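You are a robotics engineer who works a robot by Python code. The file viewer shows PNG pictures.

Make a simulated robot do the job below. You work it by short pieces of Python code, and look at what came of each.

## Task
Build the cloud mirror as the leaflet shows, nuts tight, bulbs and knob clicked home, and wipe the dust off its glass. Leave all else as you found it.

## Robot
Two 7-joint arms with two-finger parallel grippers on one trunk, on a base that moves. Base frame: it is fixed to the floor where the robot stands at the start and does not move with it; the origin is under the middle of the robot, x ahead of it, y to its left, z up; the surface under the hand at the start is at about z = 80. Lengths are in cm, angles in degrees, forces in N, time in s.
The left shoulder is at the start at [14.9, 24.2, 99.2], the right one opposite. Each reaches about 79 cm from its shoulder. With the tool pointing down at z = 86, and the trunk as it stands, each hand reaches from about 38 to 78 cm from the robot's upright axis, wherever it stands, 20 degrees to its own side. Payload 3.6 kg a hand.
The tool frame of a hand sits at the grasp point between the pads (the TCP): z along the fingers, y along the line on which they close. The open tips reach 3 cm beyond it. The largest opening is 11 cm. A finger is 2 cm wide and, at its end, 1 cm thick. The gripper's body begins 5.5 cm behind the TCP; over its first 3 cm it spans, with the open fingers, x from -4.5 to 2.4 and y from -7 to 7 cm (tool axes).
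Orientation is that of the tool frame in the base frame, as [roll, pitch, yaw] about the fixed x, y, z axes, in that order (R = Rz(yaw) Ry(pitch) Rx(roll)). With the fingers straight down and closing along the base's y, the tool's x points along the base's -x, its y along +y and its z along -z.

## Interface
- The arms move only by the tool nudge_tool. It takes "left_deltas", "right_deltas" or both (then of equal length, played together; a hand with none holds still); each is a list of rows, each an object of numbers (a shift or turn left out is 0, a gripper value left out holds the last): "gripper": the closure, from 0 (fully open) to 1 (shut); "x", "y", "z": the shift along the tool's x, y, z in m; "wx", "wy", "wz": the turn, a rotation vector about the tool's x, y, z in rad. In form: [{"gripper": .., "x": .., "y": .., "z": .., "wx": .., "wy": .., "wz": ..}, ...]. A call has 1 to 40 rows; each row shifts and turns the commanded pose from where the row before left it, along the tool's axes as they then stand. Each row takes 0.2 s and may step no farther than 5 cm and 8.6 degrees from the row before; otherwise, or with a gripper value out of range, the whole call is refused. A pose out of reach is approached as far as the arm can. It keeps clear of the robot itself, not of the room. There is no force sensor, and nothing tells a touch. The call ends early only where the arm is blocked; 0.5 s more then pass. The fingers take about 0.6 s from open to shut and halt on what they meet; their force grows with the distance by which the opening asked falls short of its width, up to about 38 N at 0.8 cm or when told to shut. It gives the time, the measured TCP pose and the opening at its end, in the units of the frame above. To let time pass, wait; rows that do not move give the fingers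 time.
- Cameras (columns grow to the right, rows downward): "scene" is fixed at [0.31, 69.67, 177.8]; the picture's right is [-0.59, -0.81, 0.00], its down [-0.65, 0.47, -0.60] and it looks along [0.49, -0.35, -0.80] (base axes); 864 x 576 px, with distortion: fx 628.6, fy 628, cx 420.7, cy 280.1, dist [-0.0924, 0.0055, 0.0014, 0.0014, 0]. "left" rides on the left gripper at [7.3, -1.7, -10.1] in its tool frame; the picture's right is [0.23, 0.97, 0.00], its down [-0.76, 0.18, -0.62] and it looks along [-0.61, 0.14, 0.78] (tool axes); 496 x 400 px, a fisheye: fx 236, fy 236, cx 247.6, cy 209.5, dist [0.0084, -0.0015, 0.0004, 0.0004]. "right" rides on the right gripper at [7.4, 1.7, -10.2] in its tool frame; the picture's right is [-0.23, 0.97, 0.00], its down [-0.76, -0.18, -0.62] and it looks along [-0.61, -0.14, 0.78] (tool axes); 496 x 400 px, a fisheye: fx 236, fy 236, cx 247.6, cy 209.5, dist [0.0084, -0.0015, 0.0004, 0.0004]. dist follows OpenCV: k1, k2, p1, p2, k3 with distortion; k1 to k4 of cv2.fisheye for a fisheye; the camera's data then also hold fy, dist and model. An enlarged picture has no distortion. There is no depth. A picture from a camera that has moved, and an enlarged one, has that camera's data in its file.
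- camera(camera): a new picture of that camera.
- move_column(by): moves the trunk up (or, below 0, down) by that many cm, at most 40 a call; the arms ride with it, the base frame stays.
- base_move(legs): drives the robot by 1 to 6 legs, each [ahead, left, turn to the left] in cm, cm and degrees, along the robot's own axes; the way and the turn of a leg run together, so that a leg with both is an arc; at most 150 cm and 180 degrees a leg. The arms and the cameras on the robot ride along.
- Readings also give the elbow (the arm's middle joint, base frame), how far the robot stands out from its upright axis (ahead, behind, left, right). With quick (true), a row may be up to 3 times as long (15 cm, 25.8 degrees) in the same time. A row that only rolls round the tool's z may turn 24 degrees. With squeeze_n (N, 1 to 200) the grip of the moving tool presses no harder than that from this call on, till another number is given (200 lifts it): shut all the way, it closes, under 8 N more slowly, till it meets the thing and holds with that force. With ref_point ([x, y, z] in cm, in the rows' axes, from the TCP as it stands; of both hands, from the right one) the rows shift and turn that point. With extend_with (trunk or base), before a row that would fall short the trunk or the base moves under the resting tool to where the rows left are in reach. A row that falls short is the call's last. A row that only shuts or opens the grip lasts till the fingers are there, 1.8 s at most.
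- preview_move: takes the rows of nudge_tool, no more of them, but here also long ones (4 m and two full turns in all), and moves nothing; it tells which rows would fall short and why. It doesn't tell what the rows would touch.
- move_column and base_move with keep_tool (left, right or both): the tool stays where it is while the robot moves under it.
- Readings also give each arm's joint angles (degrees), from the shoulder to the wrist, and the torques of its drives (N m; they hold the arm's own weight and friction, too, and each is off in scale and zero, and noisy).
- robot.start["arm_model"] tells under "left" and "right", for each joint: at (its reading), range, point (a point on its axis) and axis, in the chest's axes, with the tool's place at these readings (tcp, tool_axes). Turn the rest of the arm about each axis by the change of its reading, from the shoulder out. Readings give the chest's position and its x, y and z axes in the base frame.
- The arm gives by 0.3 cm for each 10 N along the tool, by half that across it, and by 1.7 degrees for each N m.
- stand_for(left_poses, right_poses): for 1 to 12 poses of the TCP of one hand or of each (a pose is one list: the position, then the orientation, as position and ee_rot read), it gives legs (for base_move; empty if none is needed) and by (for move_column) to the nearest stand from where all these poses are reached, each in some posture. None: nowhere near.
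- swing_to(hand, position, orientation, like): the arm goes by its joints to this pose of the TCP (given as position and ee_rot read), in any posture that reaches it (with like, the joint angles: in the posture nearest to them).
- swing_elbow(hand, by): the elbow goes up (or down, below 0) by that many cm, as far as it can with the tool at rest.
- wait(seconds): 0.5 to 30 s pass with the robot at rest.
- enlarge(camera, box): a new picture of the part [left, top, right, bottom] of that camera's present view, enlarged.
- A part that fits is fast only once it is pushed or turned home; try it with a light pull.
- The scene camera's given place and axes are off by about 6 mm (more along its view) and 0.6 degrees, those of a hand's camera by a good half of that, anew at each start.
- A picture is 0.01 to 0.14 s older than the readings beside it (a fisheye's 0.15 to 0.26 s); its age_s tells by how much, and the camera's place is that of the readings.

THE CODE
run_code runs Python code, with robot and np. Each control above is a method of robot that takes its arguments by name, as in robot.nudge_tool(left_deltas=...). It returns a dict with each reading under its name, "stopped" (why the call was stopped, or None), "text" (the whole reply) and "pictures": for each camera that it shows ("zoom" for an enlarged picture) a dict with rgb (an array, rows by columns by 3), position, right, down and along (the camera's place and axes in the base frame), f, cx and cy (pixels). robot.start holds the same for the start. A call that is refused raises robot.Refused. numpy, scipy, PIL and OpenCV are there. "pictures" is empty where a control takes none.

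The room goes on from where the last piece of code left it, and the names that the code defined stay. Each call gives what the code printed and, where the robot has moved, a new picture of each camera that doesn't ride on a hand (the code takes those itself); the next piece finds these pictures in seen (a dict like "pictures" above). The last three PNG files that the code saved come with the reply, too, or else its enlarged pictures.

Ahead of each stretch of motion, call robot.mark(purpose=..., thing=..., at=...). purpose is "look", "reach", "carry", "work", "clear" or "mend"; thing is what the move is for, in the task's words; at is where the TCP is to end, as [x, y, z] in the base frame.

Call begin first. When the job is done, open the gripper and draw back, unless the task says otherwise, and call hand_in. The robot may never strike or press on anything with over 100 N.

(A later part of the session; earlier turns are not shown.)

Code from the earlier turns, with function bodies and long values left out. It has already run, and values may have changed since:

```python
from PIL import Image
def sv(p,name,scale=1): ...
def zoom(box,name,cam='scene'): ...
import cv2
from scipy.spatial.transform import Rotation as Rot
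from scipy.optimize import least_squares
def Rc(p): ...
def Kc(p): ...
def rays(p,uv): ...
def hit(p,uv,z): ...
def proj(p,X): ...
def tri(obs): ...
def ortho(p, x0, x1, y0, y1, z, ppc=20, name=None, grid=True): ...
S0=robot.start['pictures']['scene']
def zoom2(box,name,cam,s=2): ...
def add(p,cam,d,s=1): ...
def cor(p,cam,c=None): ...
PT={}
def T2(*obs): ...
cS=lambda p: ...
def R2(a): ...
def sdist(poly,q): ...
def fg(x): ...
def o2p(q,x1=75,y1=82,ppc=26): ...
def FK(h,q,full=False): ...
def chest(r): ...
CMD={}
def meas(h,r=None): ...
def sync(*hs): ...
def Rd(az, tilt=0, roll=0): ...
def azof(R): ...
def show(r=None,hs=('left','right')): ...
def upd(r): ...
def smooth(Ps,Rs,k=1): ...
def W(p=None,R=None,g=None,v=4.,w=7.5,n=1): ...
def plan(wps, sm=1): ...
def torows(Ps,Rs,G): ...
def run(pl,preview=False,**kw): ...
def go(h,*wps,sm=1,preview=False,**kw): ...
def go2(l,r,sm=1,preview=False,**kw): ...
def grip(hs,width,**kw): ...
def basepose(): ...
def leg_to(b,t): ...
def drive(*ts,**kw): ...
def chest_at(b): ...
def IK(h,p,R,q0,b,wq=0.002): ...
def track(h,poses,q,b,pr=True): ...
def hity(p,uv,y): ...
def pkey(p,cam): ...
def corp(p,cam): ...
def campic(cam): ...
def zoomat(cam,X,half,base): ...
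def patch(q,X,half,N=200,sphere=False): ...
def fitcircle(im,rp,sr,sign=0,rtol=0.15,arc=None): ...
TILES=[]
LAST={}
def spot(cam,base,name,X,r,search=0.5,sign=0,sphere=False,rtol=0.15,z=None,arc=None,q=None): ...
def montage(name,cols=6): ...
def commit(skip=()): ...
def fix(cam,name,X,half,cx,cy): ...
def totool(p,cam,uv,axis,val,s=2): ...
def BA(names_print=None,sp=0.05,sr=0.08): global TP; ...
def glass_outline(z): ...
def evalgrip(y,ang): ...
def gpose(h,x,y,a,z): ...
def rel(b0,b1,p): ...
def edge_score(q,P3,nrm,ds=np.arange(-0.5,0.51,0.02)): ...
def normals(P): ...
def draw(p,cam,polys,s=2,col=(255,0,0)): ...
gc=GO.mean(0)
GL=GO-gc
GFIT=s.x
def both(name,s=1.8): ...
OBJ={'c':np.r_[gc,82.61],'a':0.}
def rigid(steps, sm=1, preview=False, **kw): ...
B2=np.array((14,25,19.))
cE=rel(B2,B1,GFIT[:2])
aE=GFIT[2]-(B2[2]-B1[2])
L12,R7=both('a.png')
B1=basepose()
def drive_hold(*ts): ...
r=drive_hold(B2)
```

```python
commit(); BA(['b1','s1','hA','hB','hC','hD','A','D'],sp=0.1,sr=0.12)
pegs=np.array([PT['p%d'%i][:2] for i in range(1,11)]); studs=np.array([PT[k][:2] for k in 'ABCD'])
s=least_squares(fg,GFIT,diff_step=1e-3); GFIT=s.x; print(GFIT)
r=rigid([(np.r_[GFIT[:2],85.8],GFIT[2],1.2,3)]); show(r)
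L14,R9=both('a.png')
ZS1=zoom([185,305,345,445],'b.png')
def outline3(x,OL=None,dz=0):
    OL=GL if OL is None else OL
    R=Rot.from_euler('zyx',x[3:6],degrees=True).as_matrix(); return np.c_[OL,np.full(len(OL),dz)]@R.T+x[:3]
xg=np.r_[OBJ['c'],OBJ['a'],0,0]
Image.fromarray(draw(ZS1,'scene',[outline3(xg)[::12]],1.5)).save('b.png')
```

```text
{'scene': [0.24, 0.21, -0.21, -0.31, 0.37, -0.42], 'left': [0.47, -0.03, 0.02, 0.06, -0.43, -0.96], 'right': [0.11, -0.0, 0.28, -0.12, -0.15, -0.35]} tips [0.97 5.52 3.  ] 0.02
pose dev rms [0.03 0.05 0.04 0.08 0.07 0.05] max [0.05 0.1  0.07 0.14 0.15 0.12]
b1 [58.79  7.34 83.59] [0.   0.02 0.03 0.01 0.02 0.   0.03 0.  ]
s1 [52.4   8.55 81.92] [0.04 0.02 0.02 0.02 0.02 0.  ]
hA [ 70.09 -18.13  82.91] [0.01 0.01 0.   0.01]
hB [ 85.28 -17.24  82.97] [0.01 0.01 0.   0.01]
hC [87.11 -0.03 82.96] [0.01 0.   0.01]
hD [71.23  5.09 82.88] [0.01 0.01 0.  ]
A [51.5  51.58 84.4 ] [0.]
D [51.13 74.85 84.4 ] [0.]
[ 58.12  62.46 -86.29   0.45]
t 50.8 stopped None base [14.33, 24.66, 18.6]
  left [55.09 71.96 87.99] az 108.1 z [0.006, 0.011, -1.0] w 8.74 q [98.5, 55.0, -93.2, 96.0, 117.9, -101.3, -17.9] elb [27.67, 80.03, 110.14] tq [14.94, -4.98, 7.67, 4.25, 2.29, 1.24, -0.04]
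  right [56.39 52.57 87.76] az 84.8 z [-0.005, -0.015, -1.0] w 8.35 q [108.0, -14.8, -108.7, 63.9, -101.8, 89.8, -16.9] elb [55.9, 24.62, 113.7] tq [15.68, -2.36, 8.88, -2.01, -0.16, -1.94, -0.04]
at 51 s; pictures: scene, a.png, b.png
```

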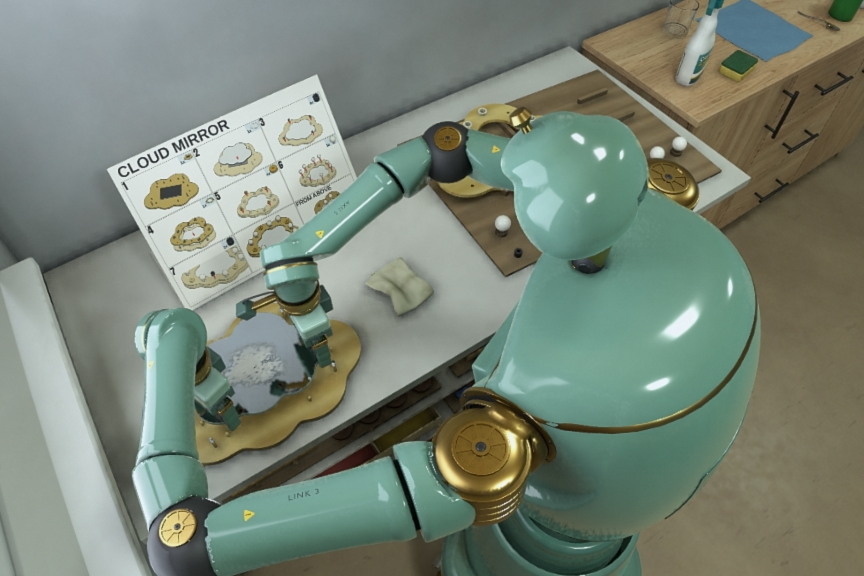

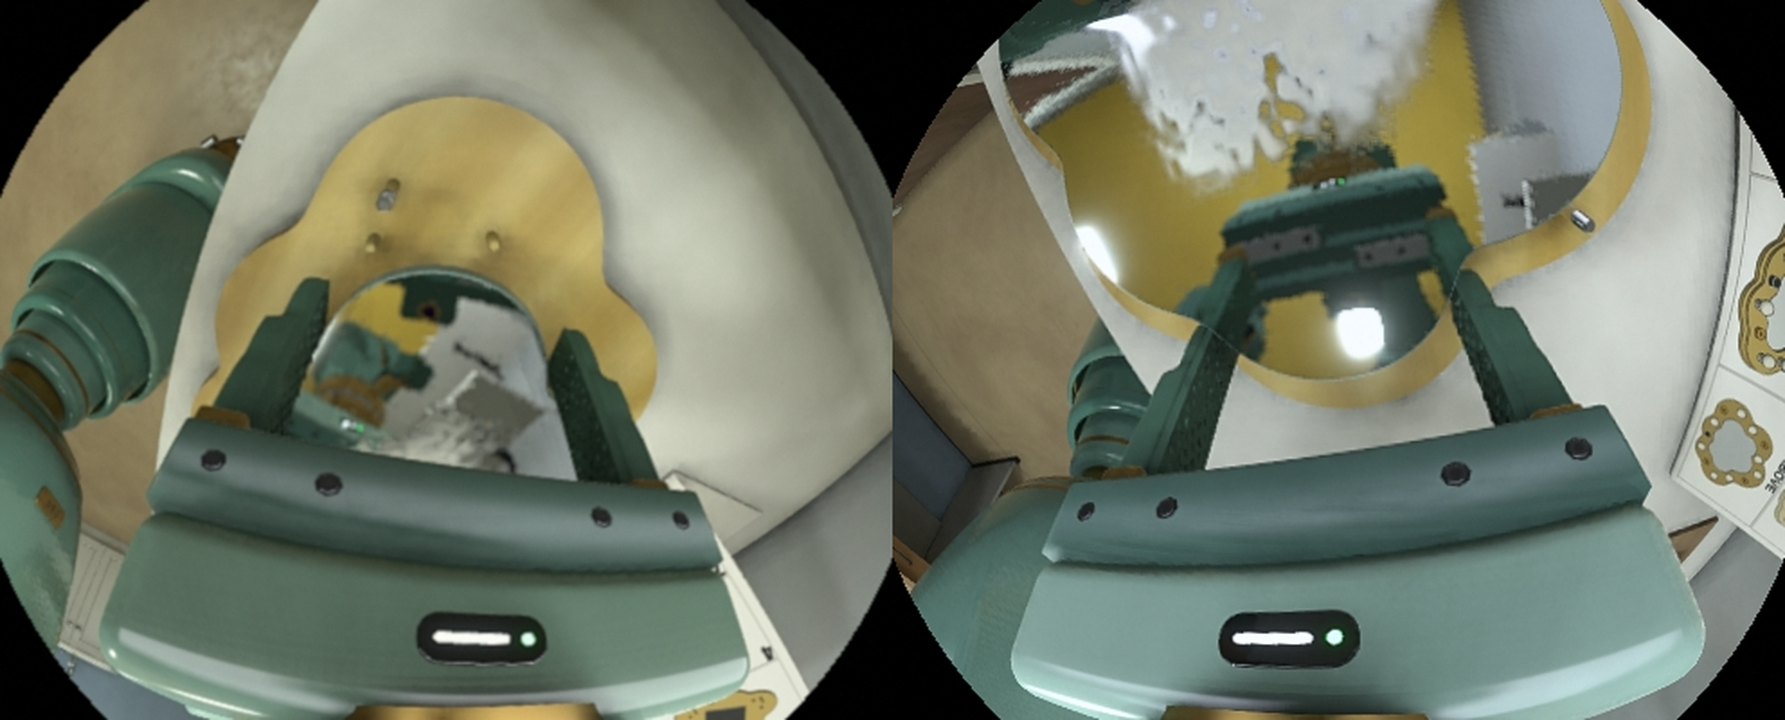

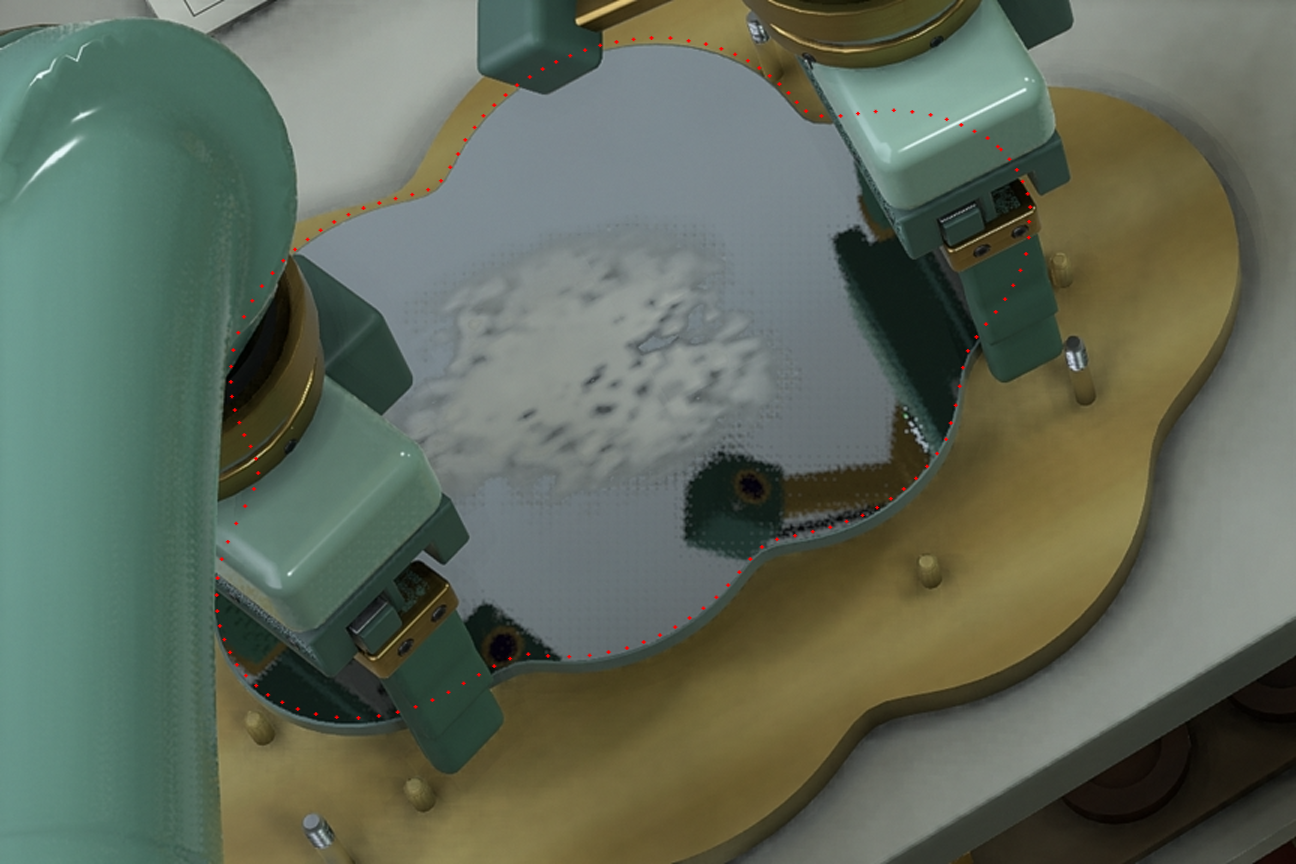

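```python
def fit_outline(x0,pics,OL,th,free,prior,rng=0.4,step=6,its=3):
    # pics: (corrected picture, mask function on uv or None, weight)
    N0=normals(OL)[::step]; O=OL[::step]; x=np.array(x0,float); free=list(free)
    for it in range(its):
        R=Rot.from_euler('zyx',x[3:6],degrees=True).as_matrix(); N=(np.c_[N0,np.zeros(len(N0))]@R.T)[:,:2]; data=[]
        for q,mask,wt in pics:
            top=outline3(x,O); near=np.sum((top[:,:2]-q['position'][:2])*N,1)<0; dz=np.where(near,-th,0.)
            P=top+np.c_[np.zeros((len(O),2)),dz]; ds=np.arange(-rng,rng+.001,0.02) if it==0 else np.arange(-.2,.201,0.01)
            sc,d=edge_score(q,P,N,ds); ok=~np.isnan(sc).any(1); sc=np.nan_to_num(sc); ok&=sc.max(1)>(5 if it==0 else 2.5)
            if mask is not None: ok&=mask(proj(q,P))
            E=P+d[sc.argmax(1)][:,None]*np.c_[N,np.zeros(len(N))]
            dv=E-q['position']; data.append((q['position'],dv[ok],ok,dz[ok],wt))
        def f(v,sep=False):
            y=x.copy(); y[free]=v; r=[]
            for o,dv,ok,dz,wt in data:
                P=outline3(y,O[ok]); P[:,2]+=dz; E=o+dv*((P[:,2]-o[2])/dv[:,2])[:,None]; r.append(np.sum((E-P)[:,:2]*N[ok],1)*wt)
            if sep: return [(len(a),round(float(np.median(np.abs(a))),3)) for a in r]
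            return np.r_[np.concatenate(r),(v-np.array(x0)[free])/np.array(prior)*0.1]
        s=least_squares(f,x[free],loss='cauchy',f_scale=0.04); x[free]=s.x
    print('fit',x,f(s.x,True)); return x
def polymask(polys,s=1.5):
    def m(uv): return np.array([all(cv2.pointPolygonTest(np.array(p,'f4')/s,(float(u[0]),float(u[1])),False)<0 for p in polys) for u in uv])
    return m
mS=polymask([[(470,0),(610,0),(610,100),(470,100)],[(820,0),(1100,0),(1100,390),(965,390),(965,330),(820,130)],[(0,0),(305,0),(305,260),(520,720),(400,745),(380,700),(225,640),(225,864),(0,864)]])
xg=np.r_[OBJ['c'][:2],85.65,OBJ['a'],0,0]
xs=fit_outline(xg,[(corp(ZS1,'scene'),mS,1)],GL,0.6,[0,1,3],[1,1,3])
ZR10=zoomat('right',[57,56,85.6],7,R9); ZL15=zoomat('left',[55,72.5,85.6],5,L14)
xr=fit_outline(xs,[(corp(R9,'right'),None,1),(corp(ZR10,'right'),None,1)],GL,0.6,[0,1,2,3,4,5],[1,1,.5,3,2,2])
for n in ['D']: print(n,spot('left',L14,n,PT[n],0.2,0.3,rtol=.1)-PT[n])
for n in ['p9','p10']: print(n,spot('left',L14,n,PT[n],0.18,0.3,rtol=.1)-PT[n])
print('B',spot('right',R9,'B',PT['B'],0.2,0.3,rtol=.1)-PT['B'])
montage('c.png',4)
Image.fromarray(draw(ZL15,'left',[outline3(xs)[::10]])).save('a.png'); Image.fromarray(draw(ZR10,'right',[outline3(xs)[::10]])).save('b.png')
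print(GFIT)
```

```text
fit [ 58.05  62.61  85.65 -86.49   0.     0.  ] [(155, 0.018)]
fit [ 57.77  62.64  85.67 -86.6   -0.02  -0.45] [(156, 0.034), (154, 0.031)]
D [-0.01  0.04  0.  ]
p9 [-0.05  0.05  0.  ]
p10 [-0.02  0.08  0.  ]
B [-0.32  0.01  0.  ]
[ 58.12  62.46 -86.29   0.45]
at 51 s; pictures: c.png, a.png, b.png
```

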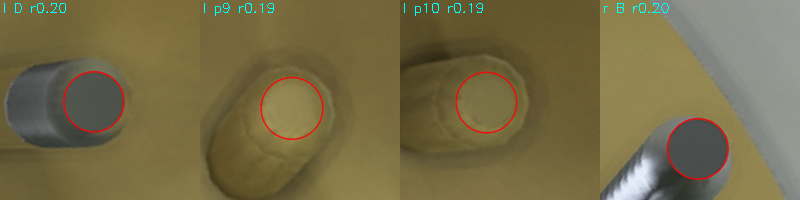

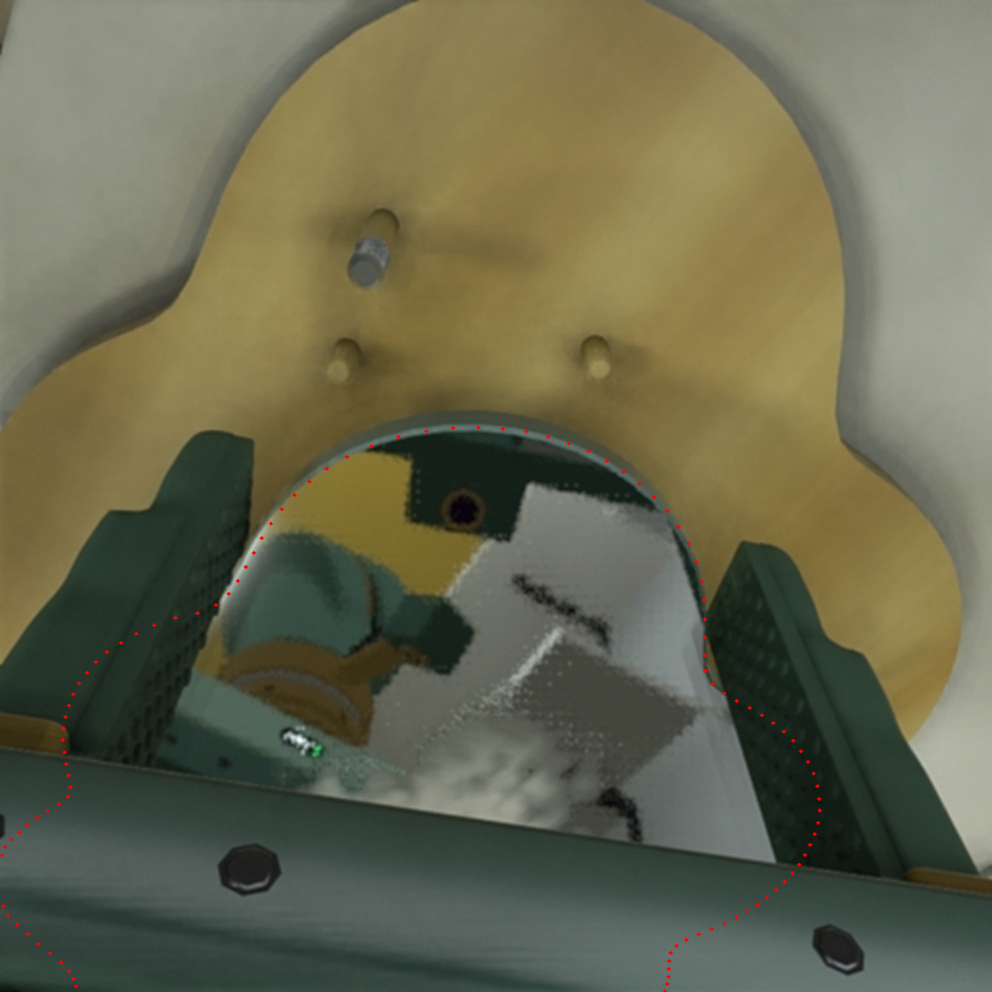

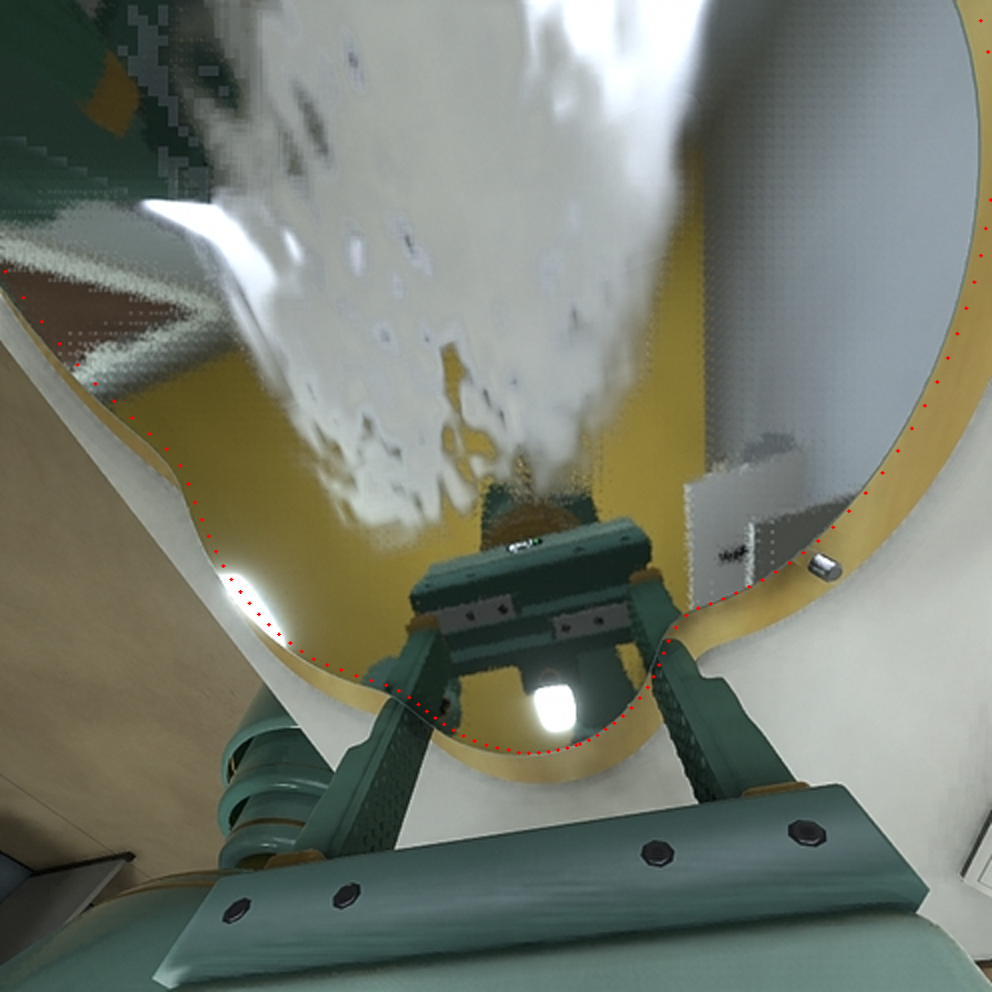

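```python
commit(); 
z=zoom([300,345,350,385],'a.png'); q=corp(z,'scene')
P,R=meas('right'); P=P+[0.3,0,0]; w=8.35/2
def box(P,R,xs,ys,zs): return np.array([P+R@np.array([x,y,z]) for x in xs for y in ys for z in zs])
f1=box(P,R,(-.97,.97),(-w,-w-1),(3,)); f2=box(P,R,(-.97,.97),(w,w+1),(3,)); print(f1,f2)
near=f1 if f1[0,0]<f2[0,0] else f2
Image.fromarray(draw(z,'scene',[near,PT['A']+0.3*np.c_[np.cos(np.arange(20)*.314),np.sin(np.arange(20)*.314),np.zeros(20)]],1.3)).save('a.png')
```

```text
[[52.43 51.94 84.79]
 [51.43 52.03 84.79]
 [52.61 53.87 84.76]
 [51.61 53.96 84.76]] [[60.75 51.18 84.76]
 [61.74 51.09 84.76]
 [60.92 53.11 84.73]
 [61.92 53.02 84.73]]
at 51 s; pictures: a.png
```

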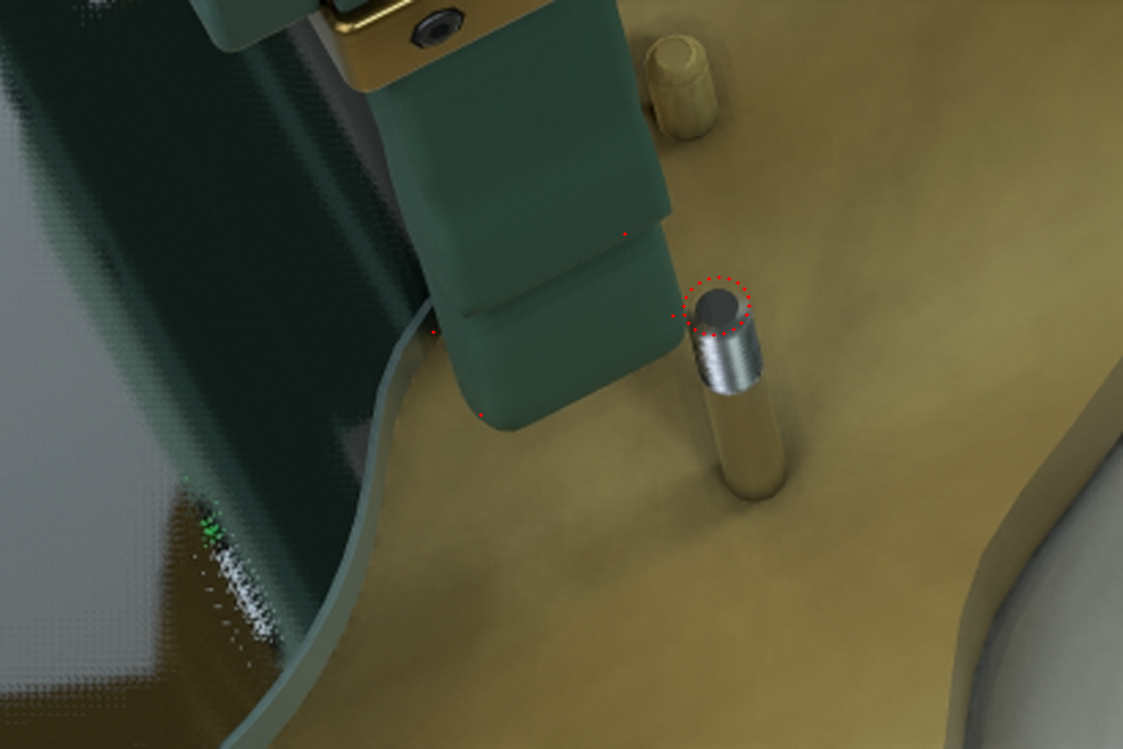

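```python
c=OBJ['c'].copy(); r=rigid([(c+[0.05,0,-2.4],OBJ['a']+0.15,0.6,3)]); show(r)
ZS2=zoom([185,305,345,445],'b.png')
xs2=fit_outline(xs+[0.05,0,-2.4,.15,0,0],[(corp(ZS2,'scene'),None,1)],GL,0.6,[0,1,3],[1,1,3],rng=0.25)
Image.fromarray(draw(ZS2,'scene',[outline3(xs2)[::12]],1.5)).save('b.png')
L15,R10=both('a.png')
for n in ['A','B','D']: print(n,spot('scene',S0,n,PT[n],0.2,0.12,rtol=.1)-PT[n])
montage('c.png',3); LAST.clear()
P=outline3(xs2)[:,:2]; print([round(sdist(P,q)-0.3,2) for q in pegs])
```

```text
t 52.7 stopped None base [14.33, 24.66, 18.6]
  left [55.06 72.02 85.76] az 108.6 z [0.004, 0.014, -1.0] w 8.74 q [95.4, 54.7, -93.2, 95.4, 114.3, -98.1, -18.9] elb [27.48, 80.16, 109.34] tq [14.84, -5.1, 8.49, 4.67, 2.36, 1.33, -0.05]
  right [56.51 52.58 85.28] az 85.1 z [-0.008, -0.013, -1.0] w 8.35 q [105.1, -15.4, -110.1, 62.6, -102.8, 87.6, -16.6] elb [55.84, 25.12, 112.22] tq [15.02, -3.74, 8.69, -1.99, -0.15, -1.8, -0.01]
fit [ 58.05  62.62  83.25 -86.18   0.     0.  ] [(222, 0.036)]
A [-0.01 -0.    0.  ]
B [ 0.   -0.14  0.  ]
D [ 0. -0.  0.]
[0.07, 0.25, 0.32, 0.37, 0.27, 0.08, 0.23, 0.1, 0.01, 0.01]
at 53 s; pictures: scene, b.png, a.png, c.png
```

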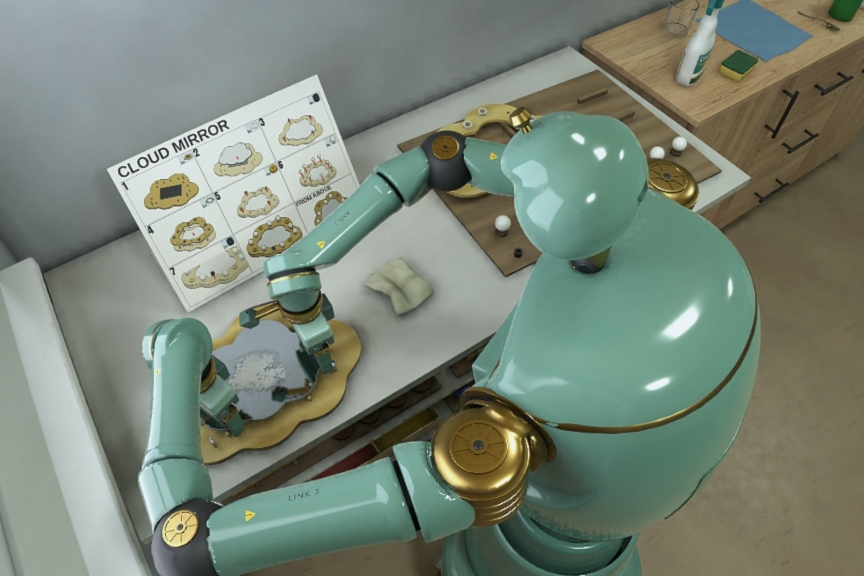

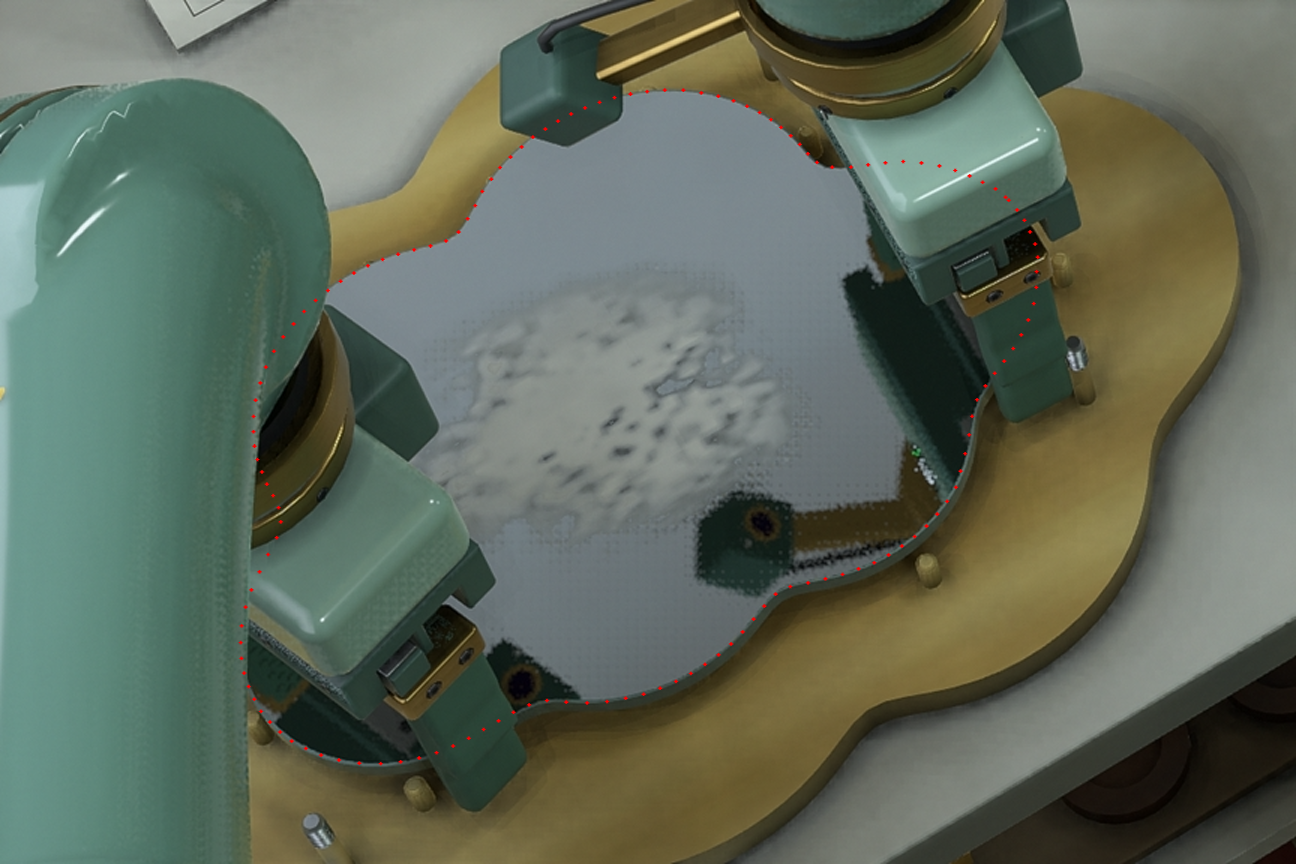

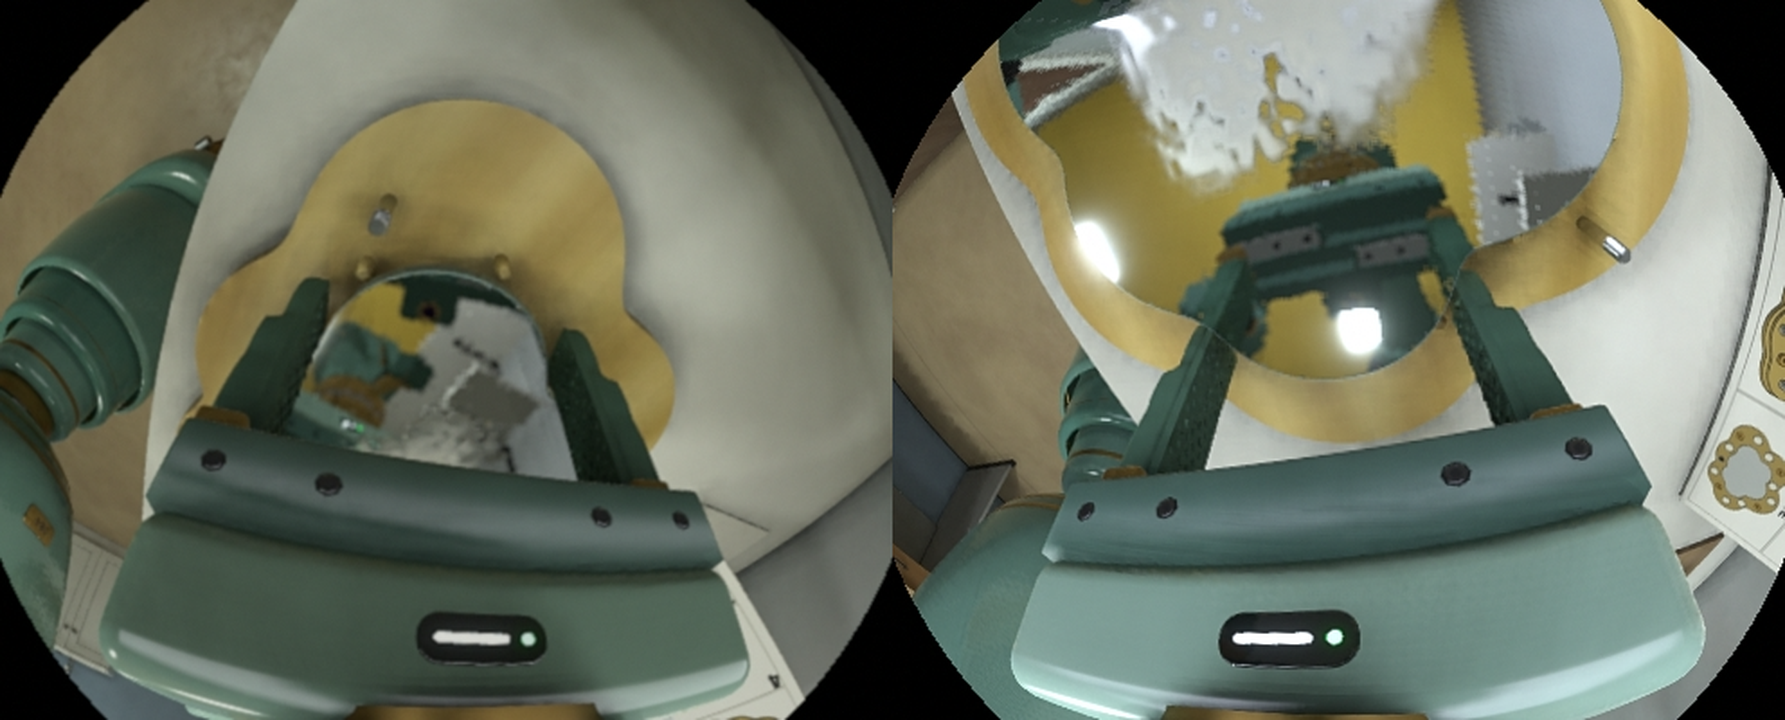

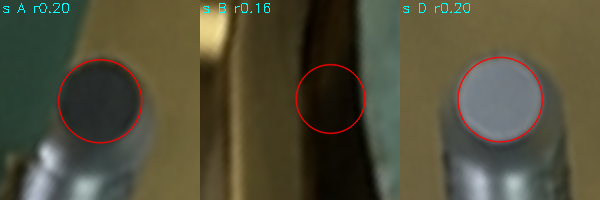

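```python
c=OBJ['c'].copy(); r=rigid([(c+[0.06,-0.12,-0.25],OBJ['a']-0.05,0.15,3),(c+[0.06,-0.12,-0.98],OBJ['a']-0.05,0.25,3)]); show(r)
ZS3=zoom([185,305,345,445],'b.png')
xs3=fit_outline(xs2+[0.05,-.12,-0.87,0,0,0],[(corp(ZS3,'scene'),None,1)],GL,0.6,[0,1,3],[1,1,3],rng=0.25)
L16,R11=both('a.png')
ZL16=zoomat('left',[54,73.5,82.4],3.2,L16); sv(ZL16,'c.png',2)
for n in ['A','D']: print(n,spot('scene',S0,n,PT[n],0.2,0.12,rtol=.1)-PT[n])
TILES.clear(); LAST.clear()
```

```text
t 54.3 stopped None base [14.33, 24.67, 18.6]
  left [55.12 71.94 84.82] az 108.4 z [0.001, 0.008, -1.0] w 8.74 q [94.3, 54.1, -93.2, 94.5, 113.4, -97.1, -19.6] elb [27.66, 80.1, 109.05] tq [14.64, -5.02, 7.39, 4.68, 2.36, 1.18, -0.05]
  right [56.59 52.48 84.7 ] az 85.2 z [-0.007, -0.019, -1.0] w 8.35 q [104.1, -15.7, -110.7, 61.7, -102.9, 87.3, -17.0] elb [55.5, 25.11, 111.99] tq [14.52, -3.33, 7.2, -1.88, -0.2, -1.64, -0.12]
fit [ 58.15  62.53  82.38 -86.06   0.     0.  ] [(216, 0.038)]
A [-0.02  0.    0.  ]
D [-0.01 -0.    0.  ]
at 54 s; pictures: scene, b.png, a.png, c.png
```

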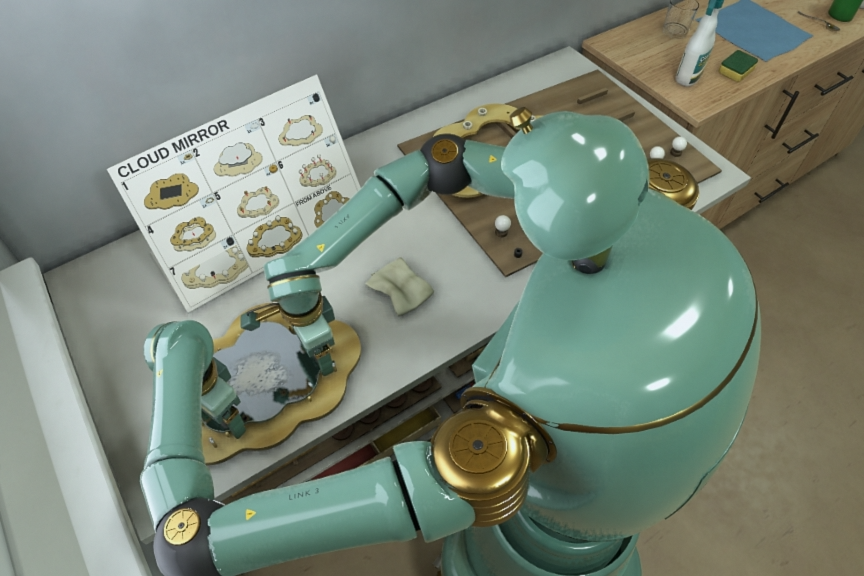

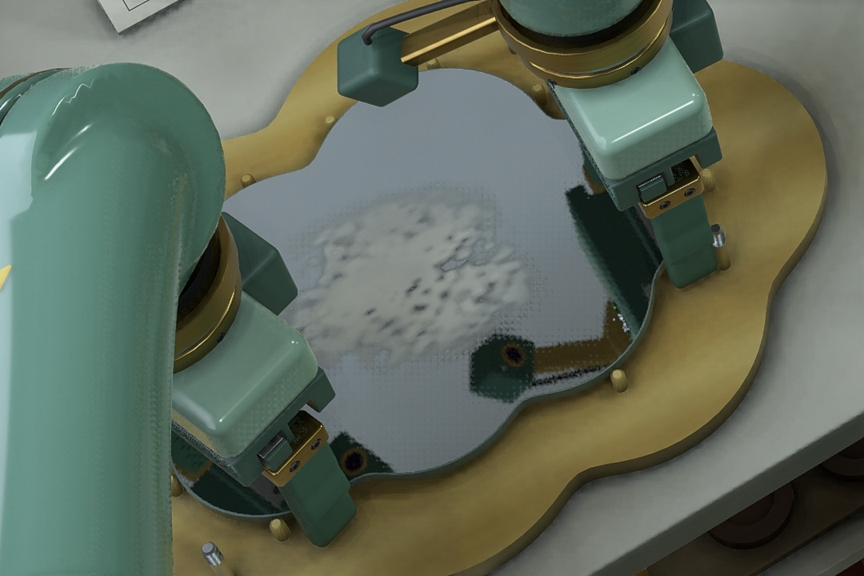

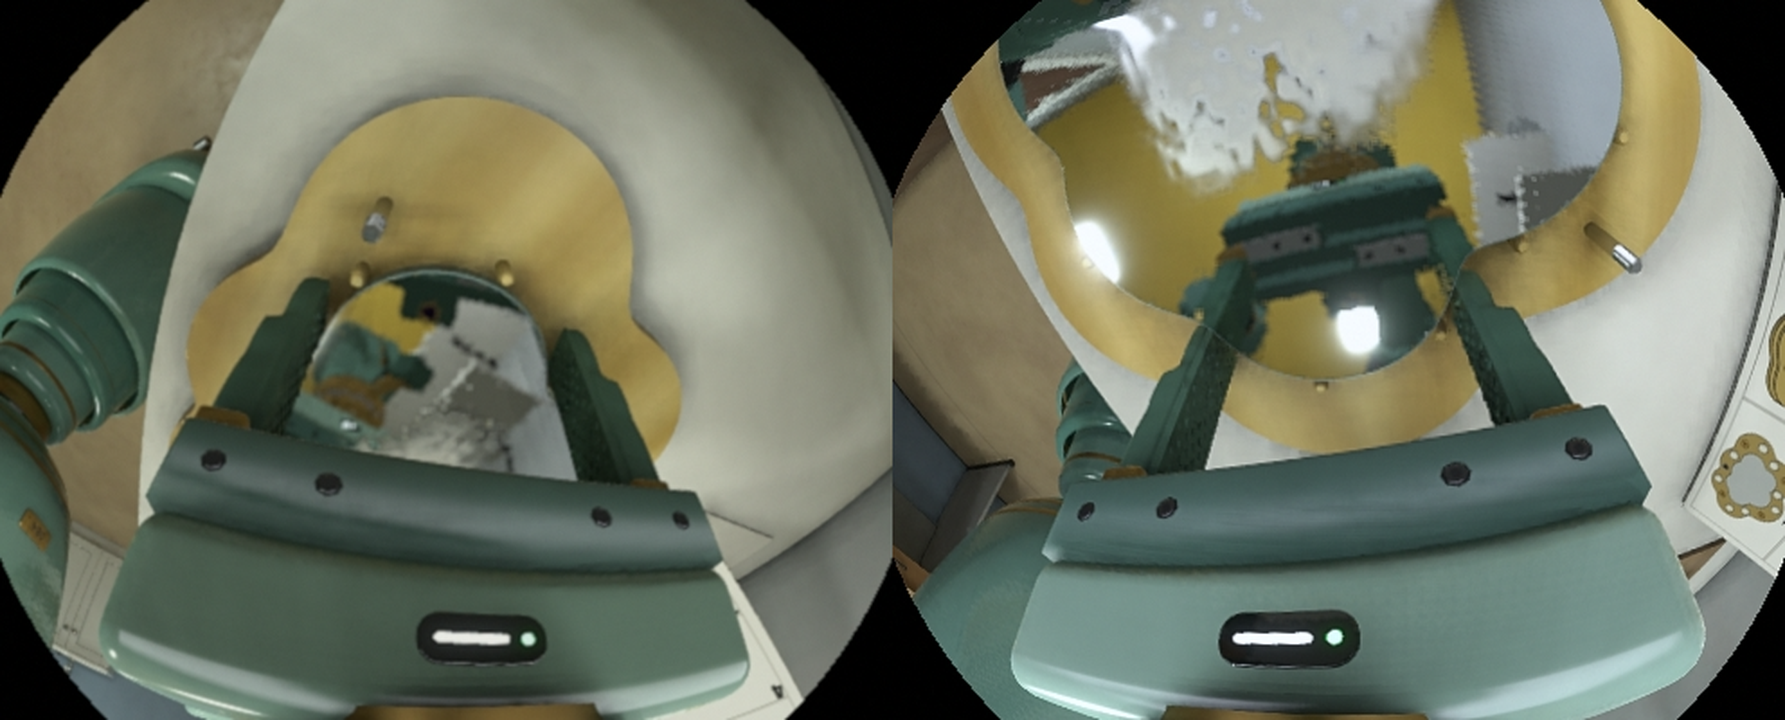

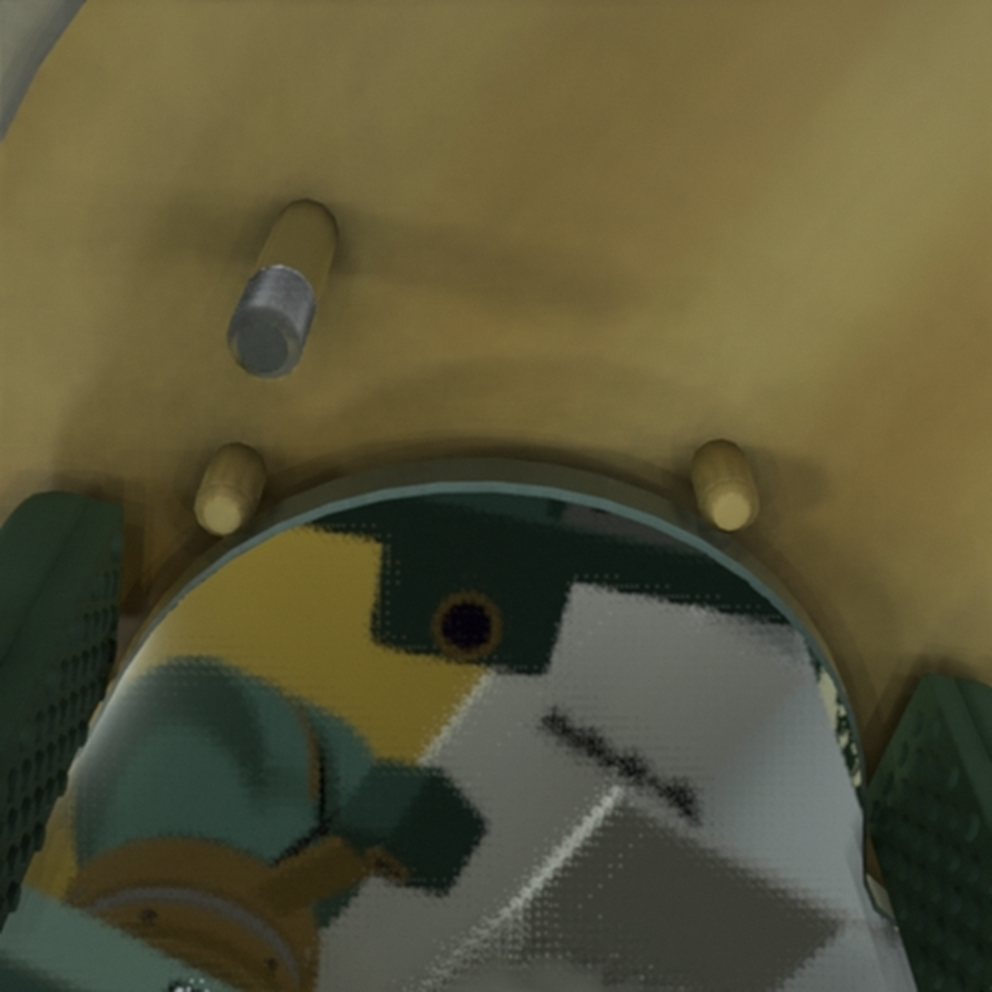

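```python
robot.mark(purpose='clear',thing='mirror glass',at=[55,68,97])
r=go2([W(g=9.5,n=3)],[W(g=9.1,n=3)],sm=0); show(r)
pL,pR=CMD['left'][0],CMD['right'][0]
b=basepose(); parkR=np.r_[b[:2]+R2(b[2])@[46,-22],101]
wl=[W(pL+[0,0,4.5],v=1.2),W(pL+[0,0,8],v=2.5),W((55,55,99),Rd(175),g=4)]
wr=[W(pR+[0,0.1,4.5],v=1.2),W(pR+[0,0,8],v=2.5),W(parkR,Rd(180+b[2]-15))]
print(parkR); go2(wl,wr,preview=True)
qL=np.array(r['left_joint angles']); B3=(14.5,13,-15)
track('left',[((55,30,97),Rd(160))]+[(PT[n]+[0,0,2],Rd(150)) for n in ('s1','s4')]+[((55,30,95),Rd(160))]+[(PT[n]+[0,0,1],Rd(a)) for n,a in (('A',180),('B',180),('C',200),('D',200))],qL,B3);
```

```text
t 55.2 stopped None base [14.33, 24.66, 18.6]
  left [55.3  71.49 84.86] az 108.6 z [0.001, -0.002, -1.0] w 9.55 q [94.2, 54.0, -93.1, 94.7, 113.8, -96.8, -19.4] elb [27.53, 79.83, 108.85] tq [14.67, -0.03, 6.27, 2.31, 0.66, -0.21, -0.04]
  right [56.32 52.68 84.32] az 85.1 z [0.001, -0.004, -1.0] w 9.06 q [104.1, -15.6, -110.5, 62.3, -103.4, 86.3, -15.8] elb [55.5, 25.11, 111.99] tq [14.61, 0.01, 5.64, -1.24, -0.13, -0.02, 0.04]
[ 64.94  18.48 101.  ]
preview 22 every row is in reach
left [55. 30. 97.] az160 err 0.00 [ 126.   71. -106.  142.  135. -107.   99.] elb [ 50.  58. 116.] j5 [ 53.  49. 117.]
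left [52.4   8.55 83.92] az150 err 0.00 [  99.   22. -105.  121.  107.  -93.  113.] elb [ 62.  35. 109.] j5 [ 60.  26. 107.]
left [50.59 -7.88 83.93] az150 err 0.00 [  96.   -7. -100.   88.  114.  -96.  110.] elb [ 58.  20. 108.] j5 [ 57.  10. 106.]
left [55. 30. 95.] az160 err 0.00 [ 112.   72.  -95.  142.  131. -110.  101.] elb [ 50.  58. 114.] j5 [ 54.  50. 114.]
left [51.5  51.58 85.4 ] az180 err 0.00 [ 110.  118. -111.  135.  107.  -98.   64.] elb [ 26.  65. 109.] j5 [ 35.  62. 107.]
left [66.65 53.42 85.4 ] az180 err 0.00 [ 110.   92. -111.  104.  114.  -92.   55.] elb [ 40.  64. 111.] j5 [ 50.  62. 109.]
left [67.36 70.75 85.4 ] az-160 err 0.00 [ 109.   92. -111.   70.  122.  -91.   39.] elb [ 40.  64. 111.] j5 [ 49.  68. 109.]
left [51.13 74.85 85.4 ] az-160 err 0.00 [ 105.  121. -104.   91.  116.  -94.   33.] elb [ 25.  65. 110.] j5 [ 33.  70. 108.]
at 55 s; pictures: scene
```

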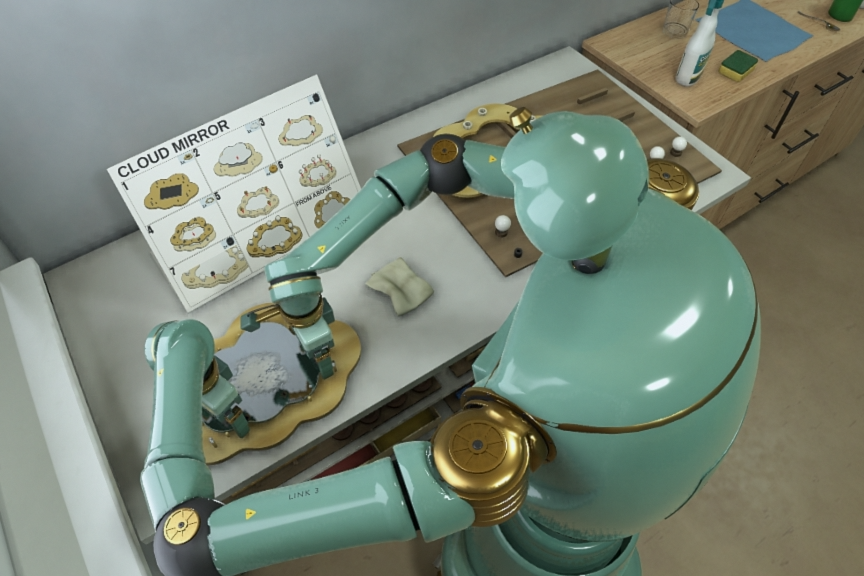

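```python
parkR=np.r_[b[:2]+R2(b[2])@[43,-34],100]
B3=np.array((10.5,13,-12)); hov=np.r_[rel(B3,b,(53,22)),95]; print(parkR,hov)
wl=[W(pL+[0,0,4.5],v=1.2),W(pL+[0,0,9],v=2.5),W(hov,Rd(175+b[2]-B3[2]),g=4,v=4)]
wr=[W(pR+[0,0.1,4.5],v=1.2),W(pR+[0,0,9],v=2.5),W(parkR,Rd(170+b[2]),v=4)]
t=go2(wl,wr,preview=True)
if 'every row' in t:
    r=go2(wl,wr); show(r)
    robot.mark(purpose='reach',thing='spacer 1',at=[52.4,8.5,84.1])
    r=drive(B3); show(r)
    ZP5=zoom([160,295,380,470],'a.png')
```

```text
[ 65.93   6.15 100.  ] [46.33 54.04 95.  ]
preview 22 every row is in reach
t 60.8 stopped None base [14.34, 24.66, 18.6]
  left [46.04 53.97 95.12] az -154.4 z [-0.002, 0.003, -1.0] w 4.0 q [127.0, 45.8, -111.9, 130.8, 127.6, -91.2, 114.4] elb [30.28, 77.34, 120.28] tq [13.03, -2.36, 5.48, 0.14, 0.43, -0.3, 0.0]
  right [ 65.88   6.26 100.12] az -171.4 z [0.002, 0.0, -1.0] w 9.06 q [148.0, 69.3, -128.3, 120.0, -108.0, 105.7, -158.3] elb [50.35, -18.58, 119.59] tq [8.71, -7.71, 6.28, -1.83, -0.04, 0.07, 0.02]
t 63.0 stopped None base [10.71, 13.13, -11.6]
  left [52.58 22.42 94.94] az 175.0 z [0.0, 0.002, -1.0] w 4.0 q [126.9, 45.8, -112.0, 130.8, 127.5, -91.2, 114.3] elb [50.81, 50.59, 120.25] tq [12.8, -2.41, 5.7, 0.07, 0.37, -0.27, 0.04]
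  right [ 45.42 -28.66 100.11] az 158.2 z [0.001, 0.003, -1.0] w 9.06 q [148.0, 69.3, -128.3, 120.0, -108.0, 105.7, -158.3] elb [19.57, -42.07, 119.58] tq [8.88, -7.69, 6.36, -1.83, -0.04, 0.06, -0.03]
at 63 s; pictures: scene, a.png
```

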